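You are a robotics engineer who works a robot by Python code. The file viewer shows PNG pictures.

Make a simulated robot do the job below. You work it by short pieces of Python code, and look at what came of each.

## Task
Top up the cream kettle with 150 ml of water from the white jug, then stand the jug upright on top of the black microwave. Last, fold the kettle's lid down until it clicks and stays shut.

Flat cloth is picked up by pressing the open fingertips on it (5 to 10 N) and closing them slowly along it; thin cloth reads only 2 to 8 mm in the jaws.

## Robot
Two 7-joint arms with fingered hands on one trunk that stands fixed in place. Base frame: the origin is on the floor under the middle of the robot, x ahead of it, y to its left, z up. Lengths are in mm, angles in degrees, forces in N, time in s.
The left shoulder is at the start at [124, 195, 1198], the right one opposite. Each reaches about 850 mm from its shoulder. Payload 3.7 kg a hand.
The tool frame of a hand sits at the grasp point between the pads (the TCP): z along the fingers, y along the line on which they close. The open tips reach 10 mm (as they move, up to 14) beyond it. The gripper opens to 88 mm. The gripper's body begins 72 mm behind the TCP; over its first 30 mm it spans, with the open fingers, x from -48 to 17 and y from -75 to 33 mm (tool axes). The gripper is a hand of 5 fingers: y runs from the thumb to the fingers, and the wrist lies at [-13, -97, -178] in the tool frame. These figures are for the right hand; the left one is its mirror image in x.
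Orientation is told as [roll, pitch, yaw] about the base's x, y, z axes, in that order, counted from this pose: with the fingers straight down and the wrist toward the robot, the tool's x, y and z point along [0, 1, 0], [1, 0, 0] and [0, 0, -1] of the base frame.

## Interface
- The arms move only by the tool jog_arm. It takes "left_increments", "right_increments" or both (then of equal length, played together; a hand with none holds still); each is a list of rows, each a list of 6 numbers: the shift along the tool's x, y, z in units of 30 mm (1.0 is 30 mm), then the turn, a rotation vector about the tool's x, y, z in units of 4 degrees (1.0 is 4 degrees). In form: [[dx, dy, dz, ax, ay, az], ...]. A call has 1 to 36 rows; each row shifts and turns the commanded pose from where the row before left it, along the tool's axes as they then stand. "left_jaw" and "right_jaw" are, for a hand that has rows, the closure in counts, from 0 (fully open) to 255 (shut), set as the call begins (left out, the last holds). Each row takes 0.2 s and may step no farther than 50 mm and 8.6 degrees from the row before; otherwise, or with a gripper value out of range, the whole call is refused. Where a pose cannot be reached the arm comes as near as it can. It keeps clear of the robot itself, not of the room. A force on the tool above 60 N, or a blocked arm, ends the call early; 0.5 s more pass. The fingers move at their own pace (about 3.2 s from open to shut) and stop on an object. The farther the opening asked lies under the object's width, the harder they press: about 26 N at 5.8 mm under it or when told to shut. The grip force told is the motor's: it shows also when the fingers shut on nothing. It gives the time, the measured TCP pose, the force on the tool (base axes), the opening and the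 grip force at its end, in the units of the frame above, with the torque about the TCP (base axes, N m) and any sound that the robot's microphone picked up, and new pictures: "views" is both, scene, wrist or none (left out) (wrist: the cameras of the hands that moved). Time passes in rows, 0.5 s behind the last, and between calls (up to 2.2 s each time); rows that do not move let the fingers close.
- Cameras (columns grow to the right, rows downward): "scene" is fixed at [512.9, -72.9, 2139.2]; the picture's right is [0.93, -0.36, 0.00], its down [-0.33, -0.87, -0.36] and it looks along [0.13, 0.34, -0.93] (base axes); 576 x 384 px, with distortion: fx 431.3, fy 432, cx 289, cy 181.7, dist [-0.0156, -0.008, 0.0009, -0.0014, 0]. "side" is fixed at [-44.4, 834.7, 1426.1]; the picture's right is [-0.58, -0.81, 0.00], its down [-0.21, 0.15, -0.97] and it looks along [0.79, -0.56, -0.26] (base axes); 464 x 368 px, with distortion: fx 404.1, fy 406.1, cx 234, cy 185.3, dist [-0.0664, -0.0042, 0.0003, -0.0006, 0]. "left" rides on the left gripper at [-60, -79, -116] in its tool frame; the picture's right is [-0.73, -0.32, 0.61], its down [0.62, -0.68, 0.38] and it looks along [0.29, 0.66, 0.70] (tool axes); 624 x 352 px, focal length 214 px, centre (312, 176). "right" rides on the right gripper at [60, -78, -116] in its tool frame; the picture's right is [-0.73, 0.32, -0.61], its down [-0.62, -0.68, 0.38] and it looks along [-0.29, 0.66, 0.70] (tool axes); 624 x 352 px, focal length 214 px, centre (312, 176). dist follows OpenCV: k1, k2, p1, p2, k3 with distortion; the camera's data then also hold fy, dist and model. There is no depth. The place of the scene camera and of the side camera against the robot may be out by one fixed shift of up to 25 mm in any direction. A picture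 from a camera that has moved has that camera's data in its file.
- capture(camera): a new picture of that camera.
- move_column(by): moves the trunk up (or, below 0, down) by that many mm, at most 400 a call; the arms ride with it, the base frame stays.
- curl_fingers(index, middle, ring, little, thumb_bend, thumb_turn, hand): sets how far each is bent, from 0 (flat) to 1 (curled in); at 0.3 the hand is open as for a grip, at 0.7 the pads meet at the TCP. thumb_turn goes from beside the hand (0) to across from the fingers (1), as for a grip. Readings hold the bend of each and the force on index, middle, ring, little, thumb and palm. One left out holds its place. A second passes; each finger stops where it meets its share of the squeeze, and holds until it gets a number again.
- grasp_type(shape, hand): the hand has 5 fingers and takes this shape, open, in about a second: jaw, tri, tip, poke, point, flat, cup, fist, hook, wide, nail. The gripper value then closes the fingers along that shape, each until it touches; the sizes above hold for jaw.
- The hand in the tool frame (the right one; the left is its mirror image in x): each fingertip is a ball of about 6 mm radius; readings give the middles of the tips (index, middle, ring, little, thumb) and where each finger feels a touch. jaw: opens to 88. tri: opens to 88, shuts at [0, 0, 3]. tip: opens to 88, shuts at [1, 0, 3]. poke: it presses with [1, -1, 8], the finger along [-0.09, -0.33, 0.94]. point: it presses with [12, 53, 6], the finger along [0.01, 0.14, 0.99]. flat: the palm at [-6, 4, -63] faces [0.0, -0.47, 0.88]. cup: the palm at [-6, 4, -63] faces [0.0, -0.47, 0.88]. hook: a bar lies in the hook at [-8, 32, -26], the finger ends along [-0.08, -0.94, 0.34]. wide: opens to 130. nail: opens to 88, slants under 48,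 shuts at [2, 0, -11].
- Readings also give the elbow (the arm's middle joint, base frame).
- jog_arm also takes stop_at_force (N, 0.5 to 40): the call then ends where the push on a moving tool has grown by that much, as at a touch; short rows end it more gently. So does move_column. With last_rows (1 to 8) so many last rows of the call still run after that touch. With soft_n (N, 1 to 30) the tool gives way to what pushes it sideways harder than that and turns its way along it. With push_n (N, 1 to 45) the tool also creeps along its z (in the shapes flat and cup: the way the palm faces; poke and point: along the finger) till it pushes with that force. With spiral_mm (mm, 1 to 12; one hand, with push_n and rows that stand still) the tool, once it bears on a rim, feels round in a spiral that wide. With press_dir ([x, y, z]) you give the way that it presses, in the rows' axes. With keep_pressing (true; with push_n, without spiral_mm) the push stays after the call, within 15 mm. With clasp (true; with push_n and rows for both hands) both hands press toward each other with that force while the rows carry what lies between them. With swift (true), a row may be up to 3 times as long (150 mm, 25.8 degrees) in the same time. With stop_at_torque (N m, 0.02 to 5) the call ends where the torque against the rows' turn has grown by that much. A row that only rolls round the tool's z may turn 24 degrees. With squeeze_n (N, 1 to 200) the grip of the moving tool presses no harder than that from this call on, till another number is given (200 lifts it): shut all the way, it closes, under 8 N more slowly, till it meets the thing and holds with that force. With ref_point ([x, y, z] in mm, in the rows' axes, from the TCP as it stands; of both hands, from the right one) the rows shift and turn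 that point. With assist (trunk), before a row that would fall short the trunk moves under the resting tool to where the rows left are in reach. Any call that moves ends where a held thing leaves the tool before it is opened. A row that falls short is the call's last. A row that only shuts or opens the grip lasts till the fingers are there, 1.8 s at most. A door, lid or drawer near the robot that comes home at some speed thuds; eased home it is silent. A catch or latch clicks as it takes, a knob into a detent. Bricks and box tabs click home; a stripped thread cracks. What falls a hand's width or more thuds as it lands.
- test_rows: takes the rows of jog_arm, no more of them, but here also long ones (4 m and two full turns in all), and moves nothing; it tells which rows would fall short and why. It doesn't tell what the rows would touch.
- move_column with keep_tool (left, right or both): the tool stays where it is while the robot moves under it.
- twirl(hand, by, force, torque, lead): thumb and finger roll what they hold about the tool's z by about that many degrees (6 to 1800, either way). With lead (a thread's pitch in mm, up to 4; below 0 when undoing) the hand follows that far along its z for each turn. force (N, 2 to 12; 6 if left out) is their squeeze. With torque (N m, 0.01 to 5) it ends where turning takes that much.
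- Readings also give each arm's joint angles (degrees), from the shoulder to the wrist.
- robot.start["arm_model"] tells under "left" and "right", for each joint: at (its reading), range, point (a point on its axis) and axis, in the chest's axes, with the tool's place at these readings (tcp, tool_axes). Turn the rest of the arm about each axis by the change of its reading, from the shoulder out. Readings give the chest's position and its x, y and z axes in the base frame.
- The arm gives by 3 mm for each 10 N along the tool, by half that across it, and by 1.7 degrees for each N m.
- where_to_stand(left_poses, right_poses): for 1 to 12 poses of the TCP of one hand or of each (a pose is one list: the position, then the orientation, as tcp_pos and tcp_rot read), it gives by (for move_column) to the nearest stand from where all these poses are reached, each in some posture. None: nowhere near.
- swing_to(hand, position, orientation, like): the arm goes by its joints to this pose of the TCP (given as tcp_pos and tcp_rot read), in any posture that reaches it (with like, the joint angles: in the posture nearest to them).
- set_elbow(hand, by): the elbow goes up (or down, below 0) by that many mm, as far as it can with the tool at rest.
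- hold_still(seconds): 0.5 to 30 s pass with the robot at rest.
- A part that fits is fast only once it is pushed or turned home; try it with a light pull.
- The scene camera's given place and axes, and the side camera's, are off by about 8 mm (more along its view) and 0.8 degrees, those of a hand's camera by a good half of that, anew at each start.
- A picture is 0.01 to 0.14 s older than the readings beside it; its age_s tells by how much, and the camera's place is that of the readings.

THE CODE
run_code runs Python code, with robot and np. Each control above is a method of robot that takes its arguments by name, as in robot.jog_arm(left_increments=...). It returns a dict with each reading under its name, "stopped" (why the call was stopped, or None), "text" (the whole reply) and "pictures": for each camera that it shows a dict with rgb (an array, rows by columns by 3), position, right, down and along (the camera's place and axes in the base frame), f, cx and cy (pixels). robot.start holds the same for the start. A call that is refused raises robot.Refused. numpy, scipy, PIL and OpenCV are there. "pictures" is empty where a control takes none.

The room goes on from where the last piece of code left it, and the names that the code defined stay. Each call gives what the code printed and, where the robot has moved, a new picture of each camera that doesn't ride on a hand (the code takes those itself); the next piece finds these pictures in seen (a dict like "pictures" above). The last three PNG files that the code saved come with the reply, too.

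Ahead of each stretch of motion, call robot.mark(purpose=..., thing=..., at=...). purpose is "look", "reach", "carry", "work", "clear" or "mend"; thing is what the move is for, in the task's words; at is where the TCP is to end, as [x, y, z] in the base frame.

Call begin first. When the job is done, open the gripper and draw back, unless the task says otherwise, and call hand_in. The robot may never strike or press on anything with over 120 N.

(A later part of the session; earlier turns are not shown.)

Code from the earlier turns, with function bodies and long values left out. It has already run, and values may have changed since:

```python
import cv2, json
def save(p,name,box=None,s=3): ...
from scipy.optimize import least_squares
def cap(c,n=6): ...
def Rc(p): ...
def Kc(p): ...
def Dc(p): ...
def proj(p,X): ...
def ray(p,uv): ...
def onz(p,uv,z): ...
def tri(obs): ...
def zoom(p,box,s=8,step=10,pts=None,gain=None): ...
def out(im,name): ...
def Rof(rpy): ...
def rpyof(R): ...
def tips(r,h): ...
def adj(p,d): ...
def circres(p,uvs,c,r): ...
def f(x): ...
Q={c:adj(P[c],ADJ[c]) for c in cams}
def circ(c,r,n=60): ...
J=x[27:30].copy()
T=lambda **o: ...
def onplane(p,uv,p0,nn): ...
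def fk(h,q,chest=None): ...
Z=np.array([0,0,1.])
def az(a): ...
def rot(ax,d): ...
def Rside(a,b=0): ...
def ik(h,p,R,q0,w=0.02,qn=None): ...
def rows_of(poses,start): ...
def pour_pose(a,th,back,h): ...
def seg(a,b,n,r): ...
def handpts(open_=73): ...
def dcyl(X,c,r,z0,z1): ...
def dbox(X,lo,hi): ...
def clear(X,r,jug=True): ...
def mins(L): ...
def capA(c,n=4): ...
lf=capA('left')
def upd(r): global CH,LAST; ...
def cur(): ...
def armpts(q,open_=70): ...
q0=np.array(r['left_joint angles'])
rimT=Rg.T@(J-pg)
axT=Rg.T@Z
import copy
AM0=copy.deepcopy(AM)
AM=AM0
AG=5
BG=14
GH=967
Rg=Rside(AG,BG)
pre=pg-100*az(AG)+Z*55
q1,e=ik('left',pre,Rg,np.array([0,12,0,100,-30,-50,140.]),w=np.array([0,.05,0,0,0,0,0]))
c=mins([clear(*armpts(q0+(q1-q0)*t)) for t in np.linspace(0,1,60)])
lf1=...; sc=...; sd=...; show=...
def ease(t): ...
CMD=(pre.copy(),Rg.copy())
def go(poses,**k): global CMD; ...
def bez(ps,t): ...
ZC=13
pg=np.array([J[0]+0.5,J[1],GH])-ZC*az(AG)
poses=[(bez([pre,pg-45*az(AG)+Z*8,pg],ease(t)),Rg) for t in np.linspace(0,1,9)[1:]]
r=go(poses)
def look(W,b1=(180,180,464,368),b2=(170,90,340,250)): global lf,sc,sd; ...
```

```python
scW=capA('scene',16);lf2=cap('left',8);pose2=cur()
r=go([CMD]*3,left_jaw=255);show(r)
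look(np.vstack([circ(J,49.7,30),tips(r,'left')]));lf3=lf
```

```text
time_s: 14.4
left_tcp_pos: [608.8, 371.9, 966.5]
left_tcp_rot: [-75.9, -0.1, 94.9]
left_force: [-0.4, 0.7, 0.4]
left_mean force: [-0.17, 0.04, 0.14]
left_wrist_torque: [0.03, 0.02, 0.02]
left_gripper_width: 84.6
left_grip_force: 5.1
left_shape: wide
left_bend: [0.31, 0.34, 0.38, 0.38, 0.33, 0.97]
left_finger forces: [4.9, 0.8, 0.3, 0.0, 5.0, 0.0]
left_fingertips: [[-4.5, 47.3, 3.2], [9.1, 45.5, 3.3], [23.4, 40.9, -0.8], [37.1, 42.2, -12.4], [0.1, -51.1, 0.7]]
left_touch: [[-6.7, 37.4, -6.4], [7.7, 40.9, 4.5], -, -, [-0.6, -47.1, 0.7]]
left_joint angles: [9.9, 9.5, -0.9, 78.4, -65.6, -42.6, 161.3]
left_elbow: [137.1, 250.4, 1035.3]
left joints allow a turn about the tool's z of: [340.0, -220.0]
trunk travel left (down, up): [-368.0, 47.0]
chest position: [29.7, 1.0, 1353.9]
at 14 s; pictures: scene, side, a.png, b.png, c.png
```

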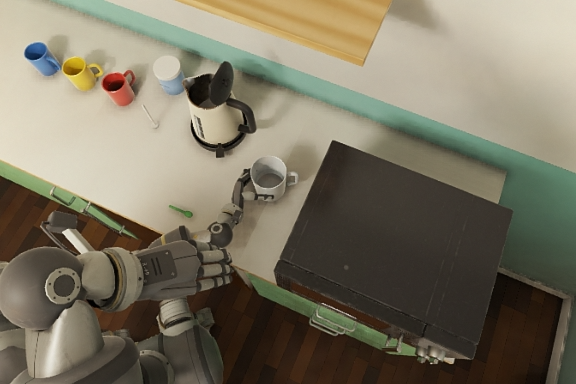

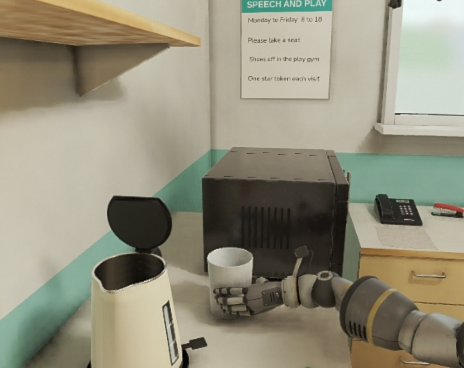

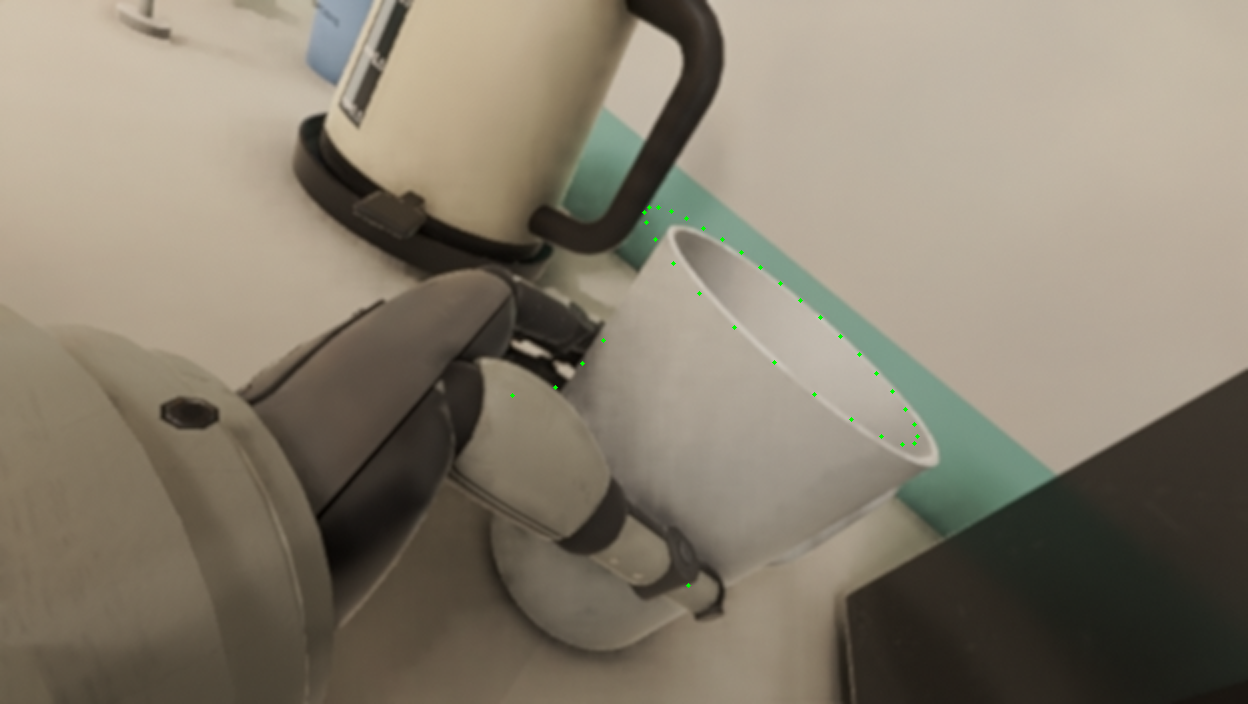

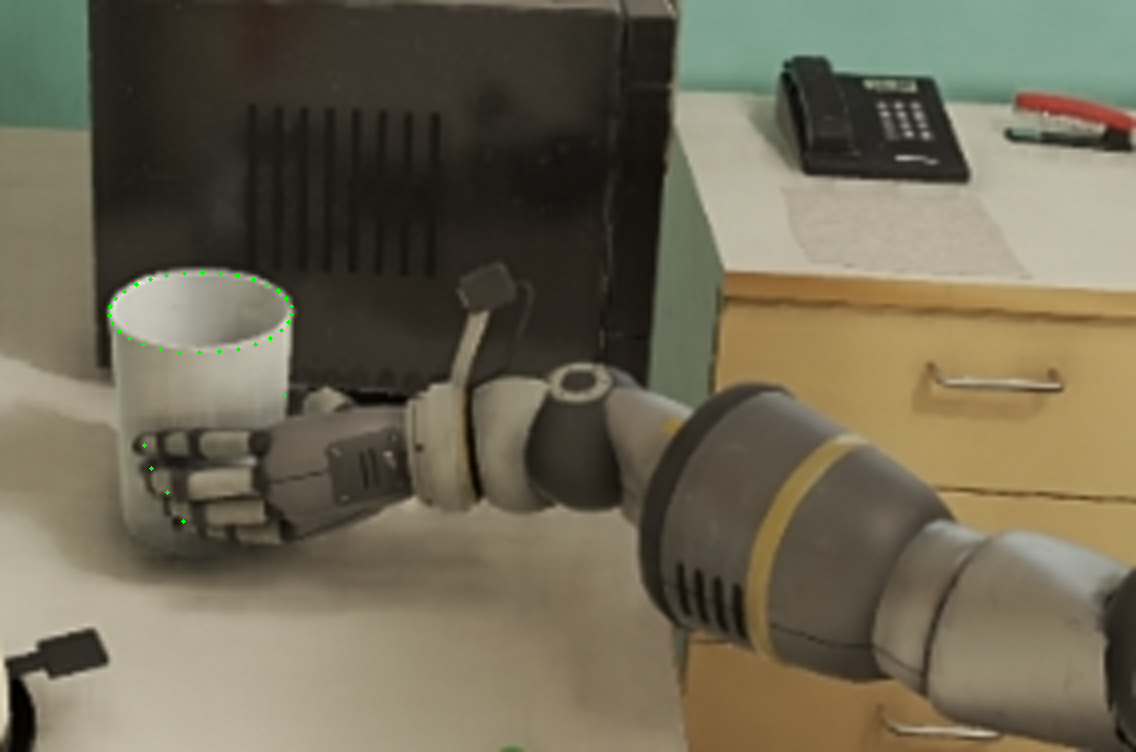

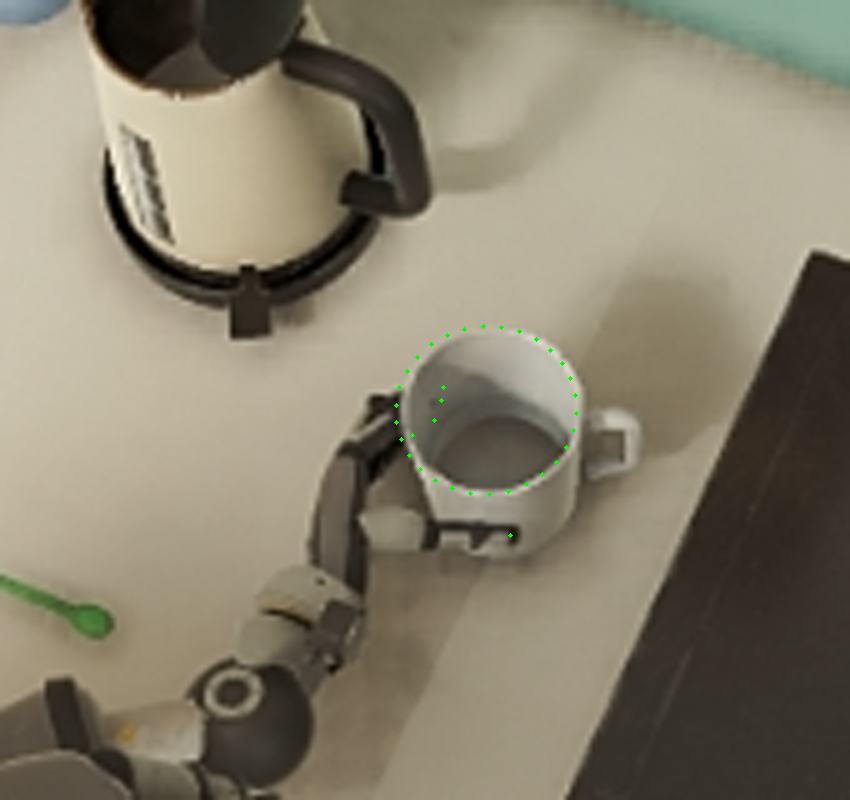

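```python
r=upd(robot.hold_still(seconds=1.0));show(r)
look(np.vstack([circ(J,49.7,30),tips(r,'left')]));lf3=lf
```

```text
time_s: 15.4
left_tcp_pos: [608.8, 371.7, 966.5]
left_tcp_rot: [-75.9, -0.1, 94.9]
left_force: [1.1, 1.0, 0.4]
left_mean force: [-0.65, 1.12, 0.39]
left_wrist_torque: [0.02, -0.01, 0.0]
left_gripper_width: 84.6
left_grip_force: 5.3
left_shape: wide
left_bend: [0.31, 0.34, 0.38, 0.38, 0.33, 0.97]
left_finger forces: [4.9, 0.8, 0.3, 0.0, 5.0, 0.0]
left_fingertips: [[-4.5, 47.3, 3.2], [9.1, 45.5, 3.3], [23.4, 40.9, -0.8], [37.1, 42.2, -12.4], [-0.6, -51.9, 0.9]]
left_touch: [[-7.0, 37.6, -7.2], [7.9, 40.8, 4.8], -, -, [-0.9, -47.1, 0.7]]
left_joint angles: [9.9, 9.5, -0.9, 78.4, -65.6, -42.6, 161.3]
left_elbow: [137.1, 250.4, 1035.3]
trunk travel left (down, up): [-368.0, 47.0]
chest position: [29.7, 1.0, 1353.9]
at 15 s; pictures: scene, side, a.png, b.png, c.png
```

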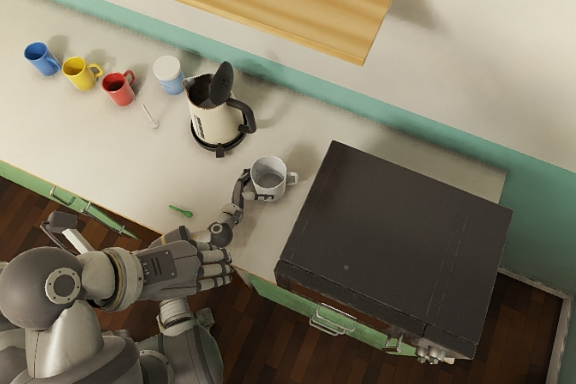

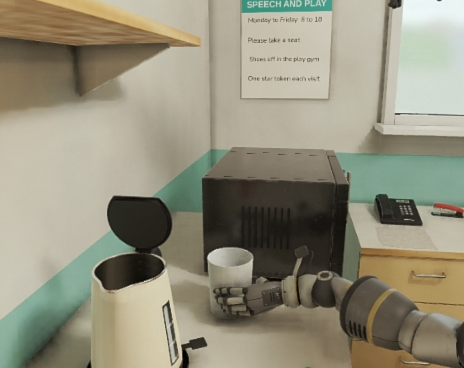

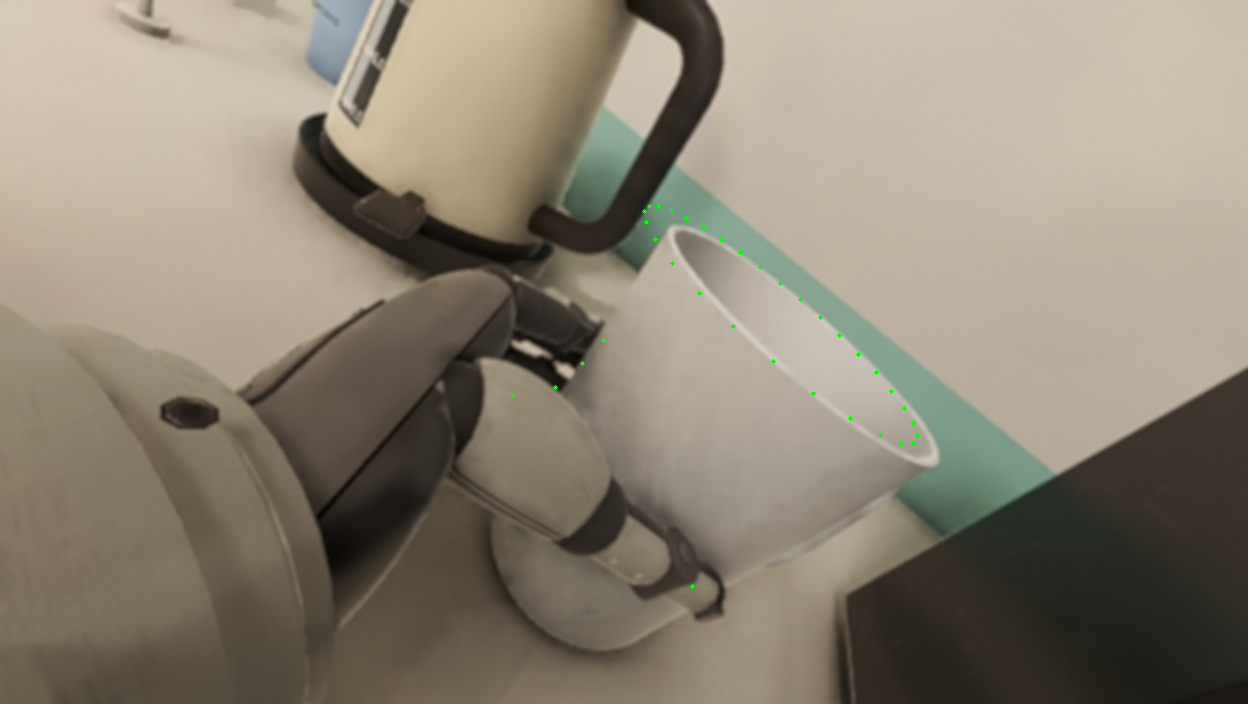

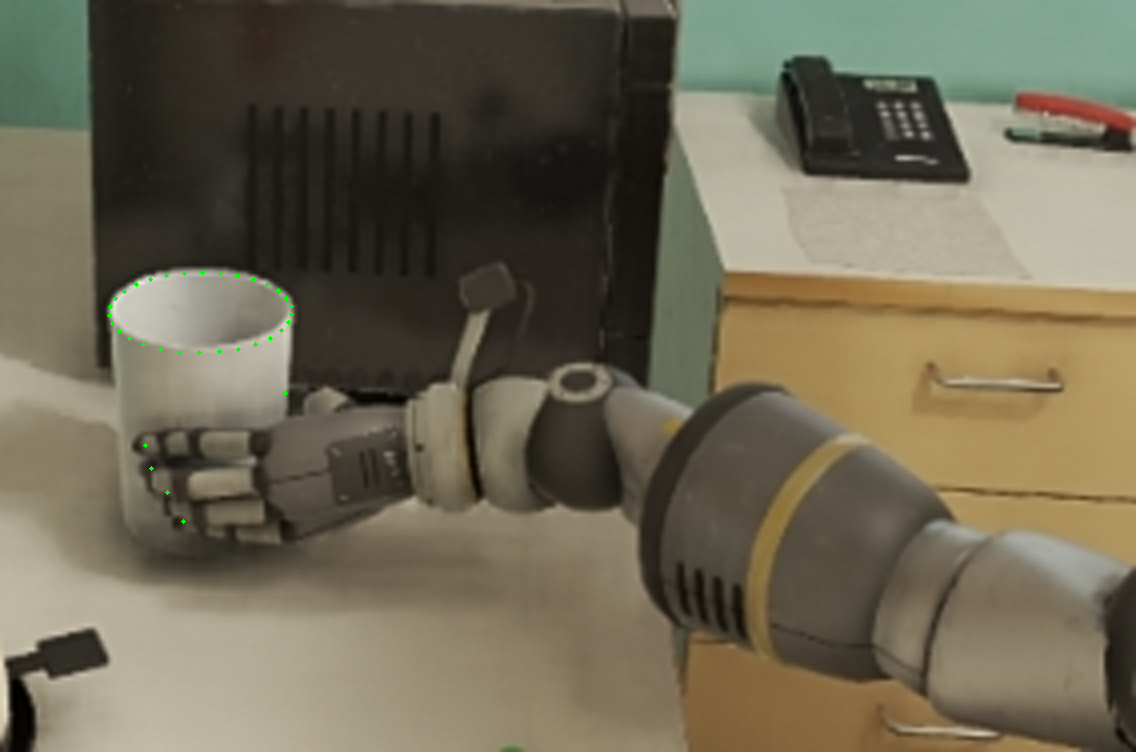

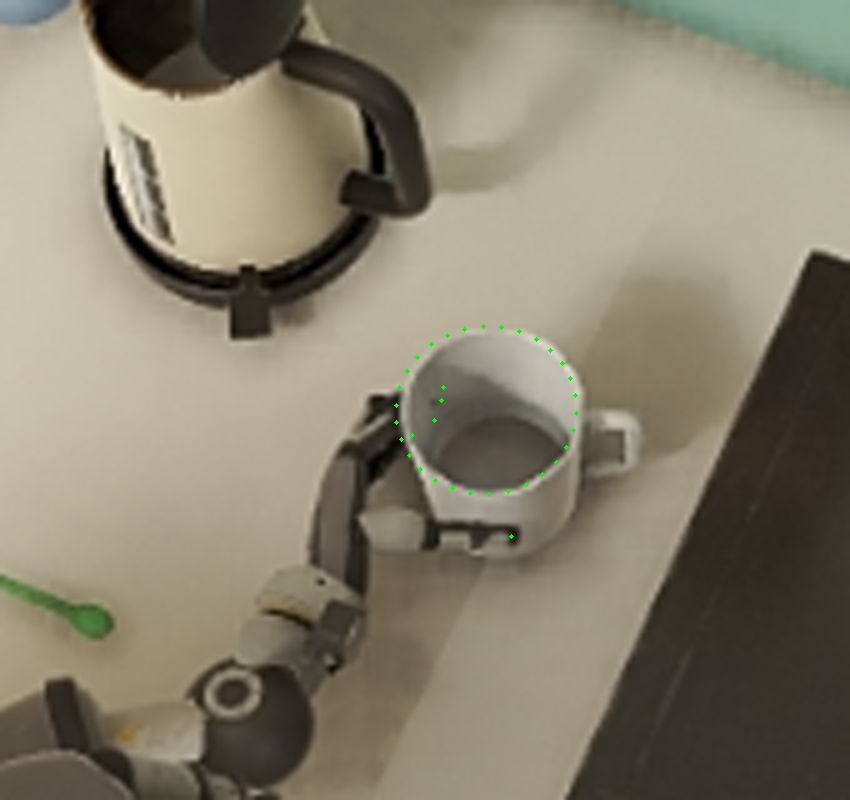

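```python
r=go([CMD]*3,left_jaw=250,squeeze_n=20);show(r)
lf=cap('left',3);out(np.hstack([zoom(lf3,(240,100,480,340),3,step=20),zoom(lf,(240,100,480,340),3,step=20)]),'a.png')
```

```text
time_s: 16.3
left_tcp_pos: [608.8, 371.3, 966.6]
left_tcp_rot: [-75.9, -0.1, 94.9]
left_force: [-0.9, -0.5, 1.1]
left_mean force: [-0.51, 0.51, 0.41]
left_wrist_torque: [0.05, 0.0, 0.03]
left_gripper_width: 86.0
left_grip_force: 5.3
left_shape: wide
left_bend: [0.32, 0.34, 0.38, 0.38, 0.33, 0.97]
left_finger forces: [2.6, 1.2, 0.3, 0.1, 4.3, 0.0]
left_fingertips: [[-4.5, 47.3, 3.2], [8.4, 46.1, 3.9], [23.4, 40.9, -0.8], [37.1, 42.2, -12.4], [0.6, -50.8, 0.7]]
left_touch: [[-4.9, 42.3, 3.5], [9.2, 41.3, 6.0], [22.9, 37.3, 2.0], -, [-1.2, -46.1, 2.2]]
left_joint angles: [9.9, 9.4, -0.9, 78.4, -65.7, -42.6, 161.3]
left_elbow: [137.1, 250.4, 1035.3]
left joints allow a turn about the tool's z of: [340.0, -220.0]
trunk travel left (down, up): [-368.0, 47.0]
chest position: [29.7, 0.8, 1353.9]
at 16 s; pictures: scene, side, a.png
```

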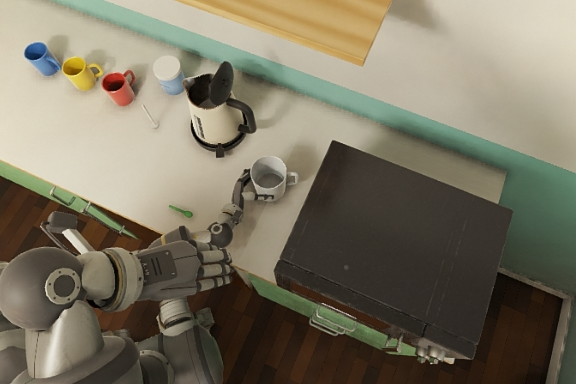

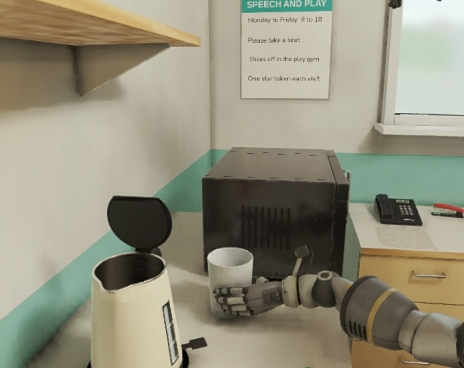

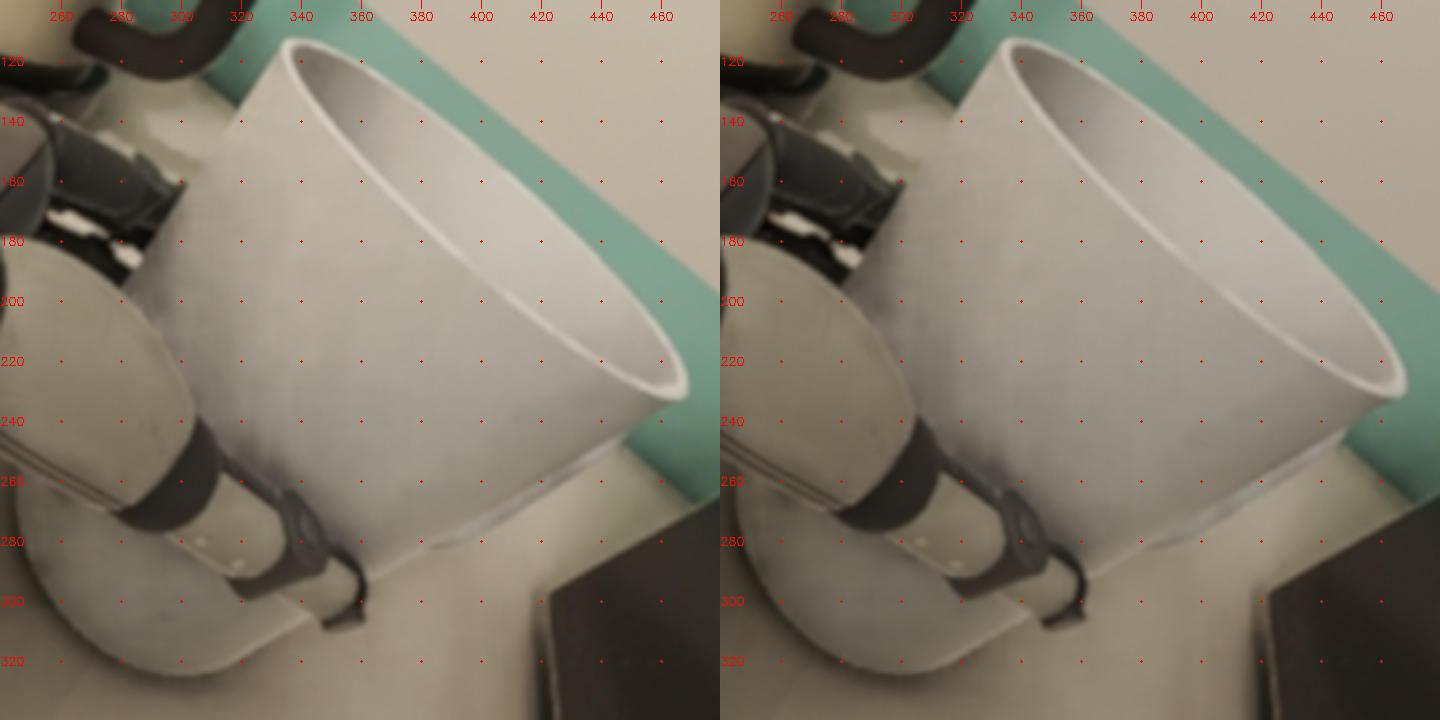

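```python
r=upd(robot.curl_fingers(hand='left',index=0.37,middle=0.38,ring=0.41,thumb_bend=0.38));show(r)
lf=cap('left',3);out(np.hstack([zoom(lf3,(240,100,480,340),3,step=20),zoom(lf,(240,100,480,340),3,step=20)]),'a.png')
```

```text
time_s: 17.2
left_tcp_pos: [608.9, 371.7, 966.4]
left_tcp_rot: [-75.9, -0.3, 94.9]
left_force: [-0.4, 0.0, 0.2]
left_mean force: [-0.43, -0.03, 0.0]
left_wrist_torque: [0.15, 0.01, 0.06]
left_gripper_width: 83.9
left_grip_force: 9.1
left_shape: fingers
left_bend: [0.3, 0.35, 0.4, 0.38, 0.37, 0.97]
left_finger forces: [1.4, 2.8, 5.3, 0.0, 8.5, 0.0]
left_fingertips: [[-6.4, 49.4, 2.0], [9.0, 44.8, 3.1], [23.4, 39.1, -0.3], [37.1, 42.2, -12.4], [-1.4, -50.3, 1.5]]
left_touch: [[-7.2, 37.5, -8.1], [9.7, 41.6, 5.3], [23.2, 36.3, 1.0], -, [-1.0, -46.5, 2.5]]
left_joint angles: [10.0, 9.5, -0.9, 78.3, -65.9, -42.6, 161.4]
left_elbow: [137.1, 250.4, 1035.3]
trunk travel left (down, up): [-368.0, 47.0]
chest position: [29.8, 0.9, 1353.9]
at 17 s; pictures: scene, side, a.png
```

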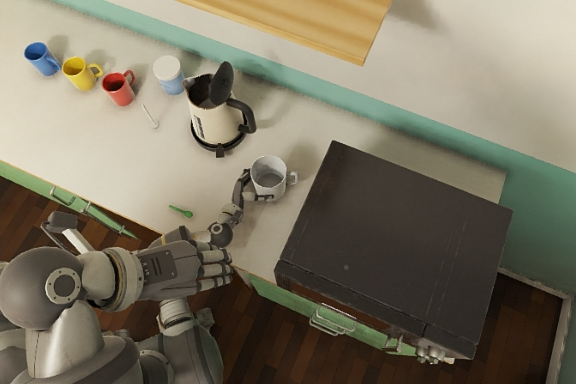

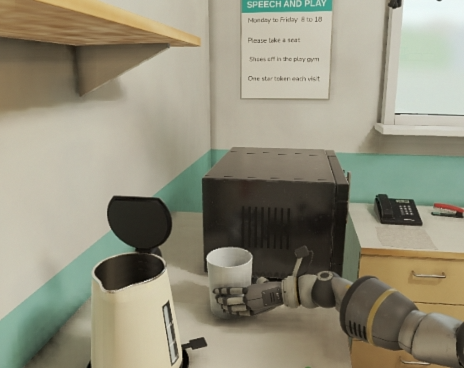

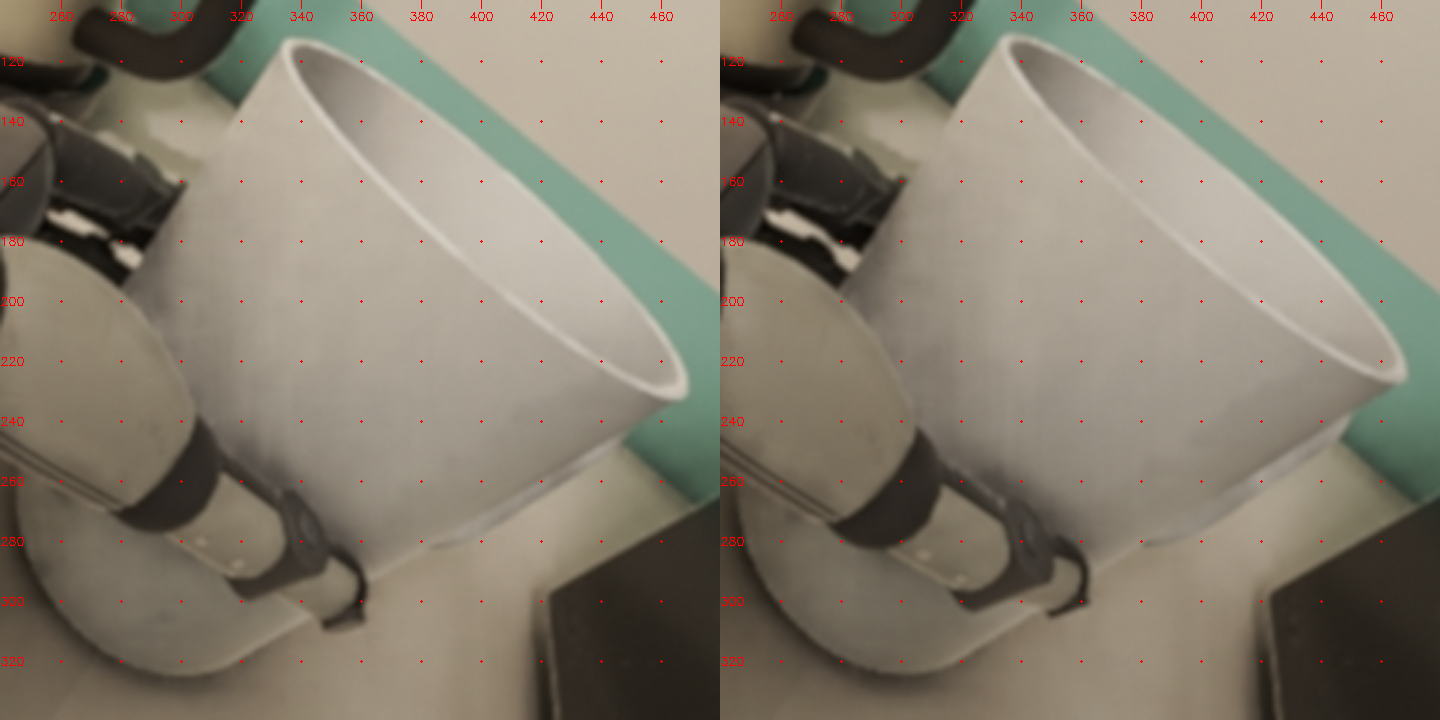

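```python
lf4=lf
r=upd(robot.curl_fingers(hand='left',index=0.44,middle=0.42,thumb_bend=0.43));show(r)
lf=cap('left',3);out(np.hstack([zoom(lf4,(240,100,480,340),3,step=20),zoom(lf,(240,100,480,340),3,step=20)]),'a.png')
```

```text
time_s: 18.1
left_tcp_pos: [608.8, 371.6, 966.3]
left_tcp_rot: [-75.8, -0.2, 94.9]
left_force: [-0.2, 0.0, 0.0]
left_mean force: [-0.65, 0.23, 0.29]
left_wrist_torque: [0.11, 0.04, -0.01]
left_gripper_width: 82.1
left_grip_force: 13.7
left_shape: fingers
left_bend: [0.3, 0.34, 0.39, 0.38, 0.39, 0.96]
left_finger forces: [1.9, 6.0, 5.9, 0.0, 13.6, 0.0]
left_fingertips: [[-6.4, 49.4, 2.0], [9.0, 44.8, 3.1], [22.7, 41.7, 0.3], [37.1, 42.2, -12.4], [-2.6, -47.1, 1.8]]
left_touch: [[-6.8, 39.7, -7.6], [7.7, 41.9, 4.8], [21.7, 37.1, 2.0], -, [-3.0, -44.3, 3.0]]
left_joint angles: [9.9, 9.5, -0.9, 78.4, -65.7, -42.6, 161.3]
left_elbow: [137.1, 250.4, 1035.3]
trunk travel left (down, up): [-368.0, 47.0]
chest position: [29.8, 0.9, 1353.9]
at 18 s; pictures: scene, side, a.png
```

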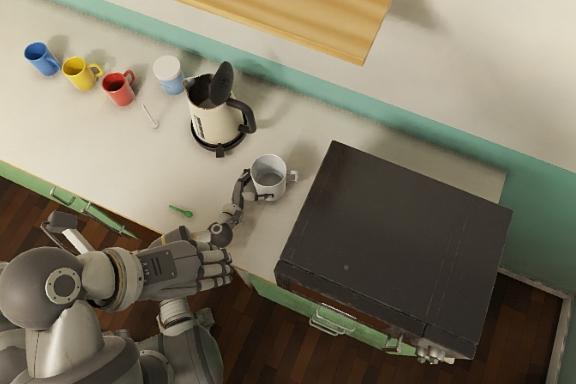

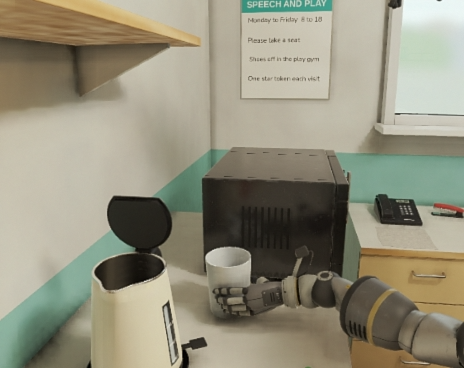

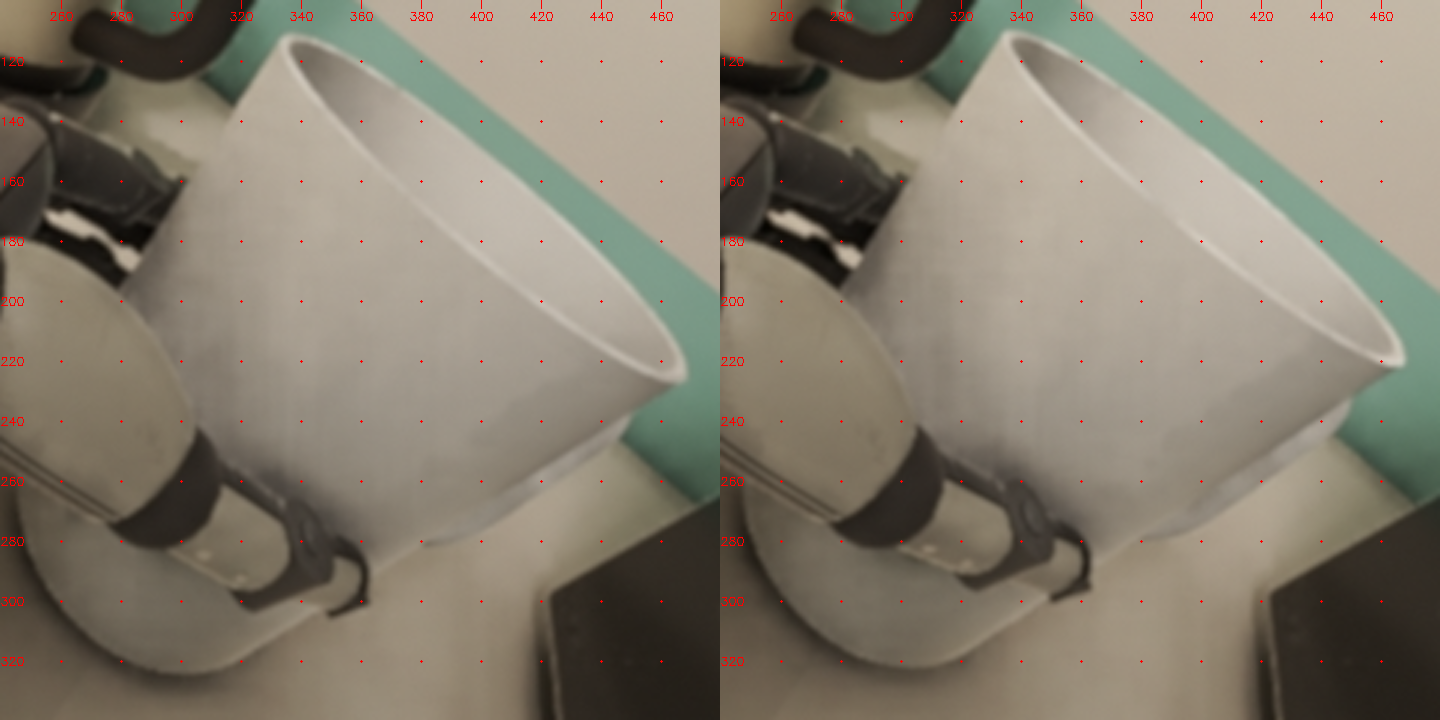

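```python
from scipy.ndimage import map_coordinates, gaussian_filter
lf5=lf
def basis(a):
    a=a/np.linalg.norm(a);e1=np.cross(a,[1,0,0.1] if abs(a[0])<0.9 else [0,1,0]);e1/=np.linalg.norm(e1);return e1,np.cross(a,e1),a
def jugcurves(p,c,a,Rt,Rb,H,w=3.0):
    a=a/np.linalg.norm(a);v=p['position']-c;h=v@a;e1=v-h*a;d=np.linalg.norm(e1);e1/=d;e2=np.cross(a,e1)
    t0=np.arccos(np.clip((Rt+(Rt-Rb)/H*h)/d,-1,1))
    def C(t,r,z): return c+np.outer(r*np.cos(t),e1)+np.outer(r*np.sin(t),e2)+np.outer(z+0*t,a)
    o={}
    o['far']=C(np.linspace(t0+.15,2*np.pi-t0-.15,40),Rt,0)
    o['nearin']=C(np.linspace(-t0+.15,t0-.15,30),Rt-w,0)
    s=np.linspace(0.05,0.92,24)
    o['s1']=C(t0+0*s,Rt+(Rb-Rt)*s,-H*s);o['s2']=C(-t0+0*s,Rt+(Rb-Rt)*s,-H*s)
    o['bot']=C(np.linspace(-t0+.1,t0-.1,30),Rb,-H)
    return {k:proj(p,x) for k,x in o.items()}
HANDPOLY=np.array([(0,140),(190,145),(245,130),(262,135),(305,158),(296,178),(283,196),(306,230),(320,250),(345,260),(366,276),(366,310),(346,313),(315,305),(275,285),(235,255),(160,352),(0,352)],np.float32)
def findedges(p,cur_,rng,mask=None):
    im=gaussian_filter(p['rgb'].astype(float),(0.6,0.6,0));o={}
    for k,uv in cur_.items():
        t=np.gradient(uv,axis=0);t/=np.linalg.norm(t,axis=1)[:,None];n=np.c_[-t[:,1],t[:,0]]
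        s=np.arange(-rng,rng+.01,0.1);G=0
        for ch in range(3):
            pr=sum(map_coordinates(im[...,ch],[uv[:,1,None]+n[:,1,None]*s+t[:,1,None]*dt,uv[:,0,None]+n[:,0,None]*s+t[:,0,None]*dt],order=3,mode='nearest') for dt in(-1,0,1))/3
            G=G+np.gradient(pr,0.1,axis=1)**2
        i=G.argmax(1);g=np.sqrt(G.max(1));ok=(i>1)&(i<len(s)-2)&(g>5)
        e=uv+n*s[i][:,None]
        if mask is not None: ok&=np.array([cv2.pointPolygonTest(mask,(float(x),float(y)),True)<-2 for x,y in uv])
        o[k]=(e,n,ok)
    return o
def edgeres(cur_,E): return np.concatenate([(((cur_[k]-e)*n).sum(1))[ok] for k,(e,n,ok) in E.items()])
def mount(p,d):
    R=Rc(p);return adj(p,np.r_[R.T@d[:3],R.T@d[3:]])
y=np.r_[J,49.7,44.7,130.6,-1.5,-1.5,0,0.3,-0.3,0,3.0]
views=[(lf1,1),(lf2,1),(Q['side'],0),(Q['scene'],0)]
def curves(y,p,h):
    o=jugcurves(mount(p,y[6:12]) if h else p,y[:3],Z,*y[3:6],y[12])
    if not h: o.pop('nearin')
    return o
for rng in [6,4,2.5,2,2]:
    E=[findedges(p,curves(y,p,h),rng if h else 1.5,HANDPOLY if h else None) for p,h in views]
    s=least_squares(lambda y:np.r_[np.concatenate([edgeres(curves(y,p,h),e)*(1 if h else 0.4) for (p,h),e in zip(views,E)]),y[6:9]/3,y[9:12]/0.4],y,loss='soft_l1',f_scale=0.4);y=s.x
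    print(y.round(2),np.median(abs(s.fun)).round(2))
out(np.hstack([zoom(p,(240,100,480,340),3,step=0,pts=np.vstack(list(curves(y,p,1).values()))) for p in (lf1,lf2)]),'a.png')
```

```text
[ 6.22360e+02  3.72260e+02  1.03057e+03  4.95200e+01  4.33200e+01
  1.31070e+02 -2.36000e+00 -1.89000e+00 -1.74000e+00  5.00000e-02
 -4.50000e-01 -7.20000e-01  5.70000e-01] 0.19
[ 6.22390e+02  3.72350e+02  1.03038e+03  4.95900e+01  4.39800e+01
  1.28650e+02 -3.10000e+00 -1.62000e+00 -2.71000e+00  1.30000e-01
 -4.60000e-01 -7.60000e-01  8.00000e-02] 0.2
[ 6.22430e+02  3.72390e+02  1.03066e+03  4.92300e+01  4.43900e+01
  1.27800e+02 -3.27000e+00 -2.20000e+00 -2.64000e+00  6.00000e-02
 -3.70000e-01 -6.60000e-01 -3.50000e-01] 0.19
[ 6.22390e+02  3.72380e+02  1.03065e+03  4.91200e+01  4.44700e+01
  1.27200e+02 -3.12000e+00 -2.13000e+00 -2.25000e+00  4.00000e-02
 -3.90000e-01 -7.00000e-01 -4.40000e-01] 0.16
[ 6.22400e+02  3.72380e+02  1.03064e+03  4.90900e+01  4.45000e+01
  1.26840e+02 -2.95000e+00 -2.07000e+00 -2.04000e+00  4.00000e-02
 -4.10000e-01 -7.20000e-01 -4.10000e-01] 0.16
at 18 s; pictures: a.png
```

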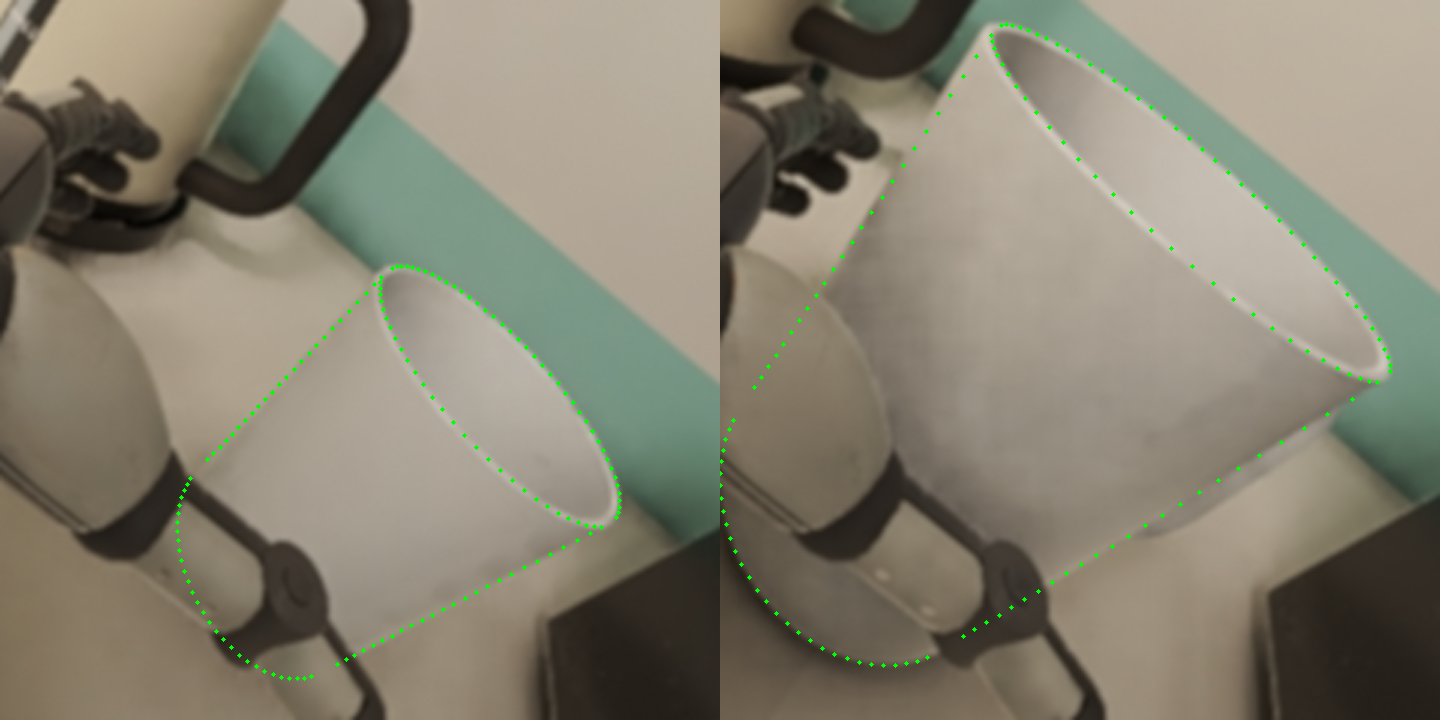

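```python
np.set_printoptions(suppress=True,linewidth=160)
from scipy.ndimage import gaussian_filter1d
def findedges(p,cur_,rng,mask=None):
    im=gaussian_filter(p['rgb'].astype(float),(0.6,0.6,0));o={}
    for k,uv in cur_.items():
        t=np.gradient(uv,axis=0);t/=np.linalg.norm(t,axis=1)[:,None];n=np.c_[-t[:,1],t[:,0]]
        s=np.arange(-rng,rng+.01,0.1);G=0
        def prof(ch,s): return sum(map_coordinates(im[...,ch],[uv[:,1,None]+n[:,1,None]*s+t[:,1,None]*dt,uv[:,0,None]+n[:,0,None]*s+t[:,0,None]*dt],order=3,mode='nearest') for dt in(-1,0,1))/3
        if k=='nearin': G=np.maximum(2*prof(0,s)-prof(0,s-1.5)-prof(0,s+1.5),0)**2
        else:
            for ch in range(3): G=G+np.gradient(prof(ch,s),0.1,axis=1)**2
        i=G.argmax(1);g=np.sqrt(G.max(1));ok=(i>1)&(i<len(s)-2)&(g>5)
        e=uv+n*s[i][:,None]
        if mask is not None: ok&=np.array([cv2.pointPolygonTest(mask,(float(x),float(y)),True)<-2 for x,y in uv])
        o[k]=(e,n,ok)
    return o
y[12]=1.5;y[3]=49.5
for rng in [3,2,2,2]:
    E=[findedges(p,curves(y,p,h),rng if h else 1.5,HANDPOLY if h else None) for p,h in views]
    s=least_squares(lambda y:np.r_[np.concatenate([edgeres(curves(y,p,h),e)*(1 if h else 0.4) for (p,h),e in zip(views,E)]),y[6:9]/3,y[9:12]/0.4],y,loss='soft_l1',f_scale=0.3);y=s.x
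print(y.round(2),np.median(abs(s.fun)).round(2))
GEO=y[3:6].copy();WW=y[12];MNT=y[6:12].copy()
def fitjug(p,c,a,rngs=(8,5,3,2,2)):
    p=mount(p,MNT);e1,e2,_=basis(a);z=np.r_[c,0,0]
    cv=lambda z:jugcurves(p,z[:3],a+e1*z[3]/57.3+e2*z[4]/57.3,*GEO,WW)
    for rng in rngs:
        E=findedges(p,cv(z),rng,HANDPOLY)
        s=least_squares(lambda z:edgeres(cv(z),E),z,loss='cauchy',f_scale=rng/6);z=s.x
    aa=a+e1*z[3]/57.3+e2*z[4]/57.3
    return z[:3],aa/np.linalg.norm(aa),np.median(abs(s.fun)),np.vstack(list(cv(z).values()))
ims=[]
c,a=y[:3],Z
for i,p in enumerate([lf2,lf3,lf4,lf5]):
    if i==1:c=c+[2,-3.5,0]
    c,a,e,uv=fitjug(p,c,a);print(c.round(1),(a*57.3).round(2),(c-64*a).round(1),round(e,2));ims.append(zoom(p,(240,100,480,340),2,step=0,pts=uv))
out(np.hstack(ims[1:]),'a.png')
```

```text
[ 622.07  372.22 1030.4    49.22   43.73  124.37   -2.54   -1.45   -0.14    0.2    -0.11   -0.19   -0.06] 0.16
[ 621.9  372.1 1030.5] [-0.12 -0.04 57.3 ] [622.  372.2 966.5] 0.1
[ 625.5  369.9 1030.6] [-0.12 -0.05 57.3 ] [625.6 369.9 966.6] 0.11
[ 625.3  373.  1030.9] [ 0.01  0.77 57.29] [625.3 372.1 966.9] 0.12
[ 626.4  375.2 1031.4] [ 0.12  1.6  57.28] [626.3 373.4 967.4] 0.11
at 18 s; pictures: a.png
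```

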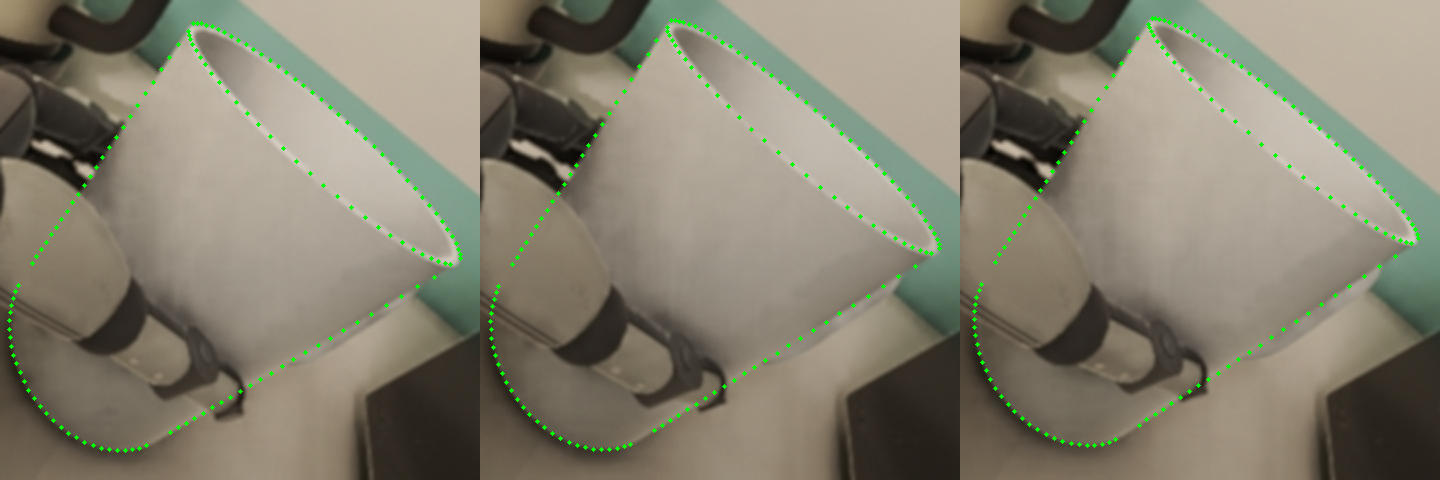

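```python
def inhand(p=None):
    global rimT,axT,lf
    p0,R=cur();lf=p or cap('left',4)
    c,a,e,uv=fitjug(lf,p0+R@rimT,R@axT)
    rimT=R.T@(c-p0);axT=R.T@a
    print('rim',c.round(1),'tilt',np.degrees(np.arccos(a[2])).round(2),'axis',(a*57.3).round(2),'| tool mid',(rimT-64*axT).round(1),(axT*57.3).round(2),'res',round(e,2))
    return c,a,uv
p0,R=cur();rimT=R.T@(c-p0);axT=R.T@a;inhand(lf5)
robot.mark(purpose='carry',thing='white jug',at=[470.,700.,1190.])
p0=CMD[0]
r=go([(p0+Z*14*ease(t),Rg) for t in np.linspace(0,1,6)[1:]]+[(p0+Z*14,Rg)]*3);show(r)
c,a,uv=inhand()
r=upd(robot.hold_still(seconds=3));show(r)
c,a,uv=inhand();out(zoom(lf,(200,80,520,352),3,step=0,pts=uv),'a.png')
```

```text
rim [ 626.4  375.2 1031.4] tilt 1.6 axis [ 0.12  1.59 57.28] | tool mid [-5.4  0.3 16.8] [-55.58   1.78 -13.8 ] res 0.11
time_s: 19.8
left_tcp_pos: [609.3, 372.9, 980.1]
left_tcp_rot: [-75.8, -0.1, 94.8]
left_force: [-0.4, 0.0, -2.1]
left_mean force: [0.0, -0.03, -2.44]
left_wrist_torque: [0.02, 0.08, -0.01]
left_gripper_width: 80.6
left_grip_force: 11.8
left_shape: fingers
left_bend: [0.3, 0.35, 0.39, 0.38, 0.41, 0.96]
left_finger forces: [0.0, 5.7, 6.3, 0.1, 11.1, 0.0]
left_fingertips: [[-5.6, 49.9, 2.1], [10.3, 45.1, 2.3], [22.7, 41.7, 0.3], [37.1, 42.2, -12.4], [-3.0, -46.5, 1.3]]
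left_touch: [-, [8.3, 41.3, 4.9], [21.3, 37.4, 1.2], -, [-2.2, -42.1, 3.8]]
left_joint angles: [9.8, 10.4, -1.5, 81.2, -62.3, -44.2, 158.0]
left_elbow: [133.3, 252.6, 1035.5]
left joints allow a turn about the tool's z of: [340.0, -220.0]
trunk travel left (down, up): [-368.0, 47.0]
chest position: [30.3, 0.1, 1353.7]
rim [ 632.4  374.3 1045.2] tilt 8.39 axis [ 7.86  2.84 56.69] | tool mid [-5.2 -3.  13.3] [-56.93   2.27  -6.08] res 0.34
time_s: 22.8
left_tcp_pos: [609.5, 373.0, 980.4]
left_tcp_rot: [-75.8, -0.1, 94.8]
left_force: [0.1, -0.5, -1.5]
left_mean force: [-0.02, 0.28, -2.35]
left_wrist_torque: [0.02, 0.06, 0.03]
left_gripper_width: 80.5
left_grip_force: 11.7
left_shape: fingers
left_bend: [0.3, 0.35, 0.39, 0.38, 0.41, 0.96]
left_finger forces: [0.1, 5.6, 6.2, 0.0, 11.1, 0.0]
left_fingertips: [[-5.6, 49.9, 2.1], [9.4, 43.7, 3.0], [22.7, 41.7, 0.3], [37.1, 42.2, -12.4], [-3.0, -46.5, 1.3]]
left_touch: [-, [9.3, 41.2, 4.1], [22.4, 37.4, 1.0], -, [-3.4, -42.4, 4.2]]
left_joint angles: [9.8, 10.4, -1.5, 81.3, -62.2, -44.2, 158.0]
left_elbow: [136.3, 256.0, 1033.9]
trunk travel left (down, up): [-368.0, 47.0]
chest position: [30.4, 0.1, 1353.7]
rim [ 632.8  374.1 1045.7] tilt 8.45 axis [ 7.96  2.73 56.68] | tool mid [-5.4 -3.1 13.3] [-56.95   2.16  -5.99] res 0.31
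at 23 s; pictures: scene, side, a.png
```

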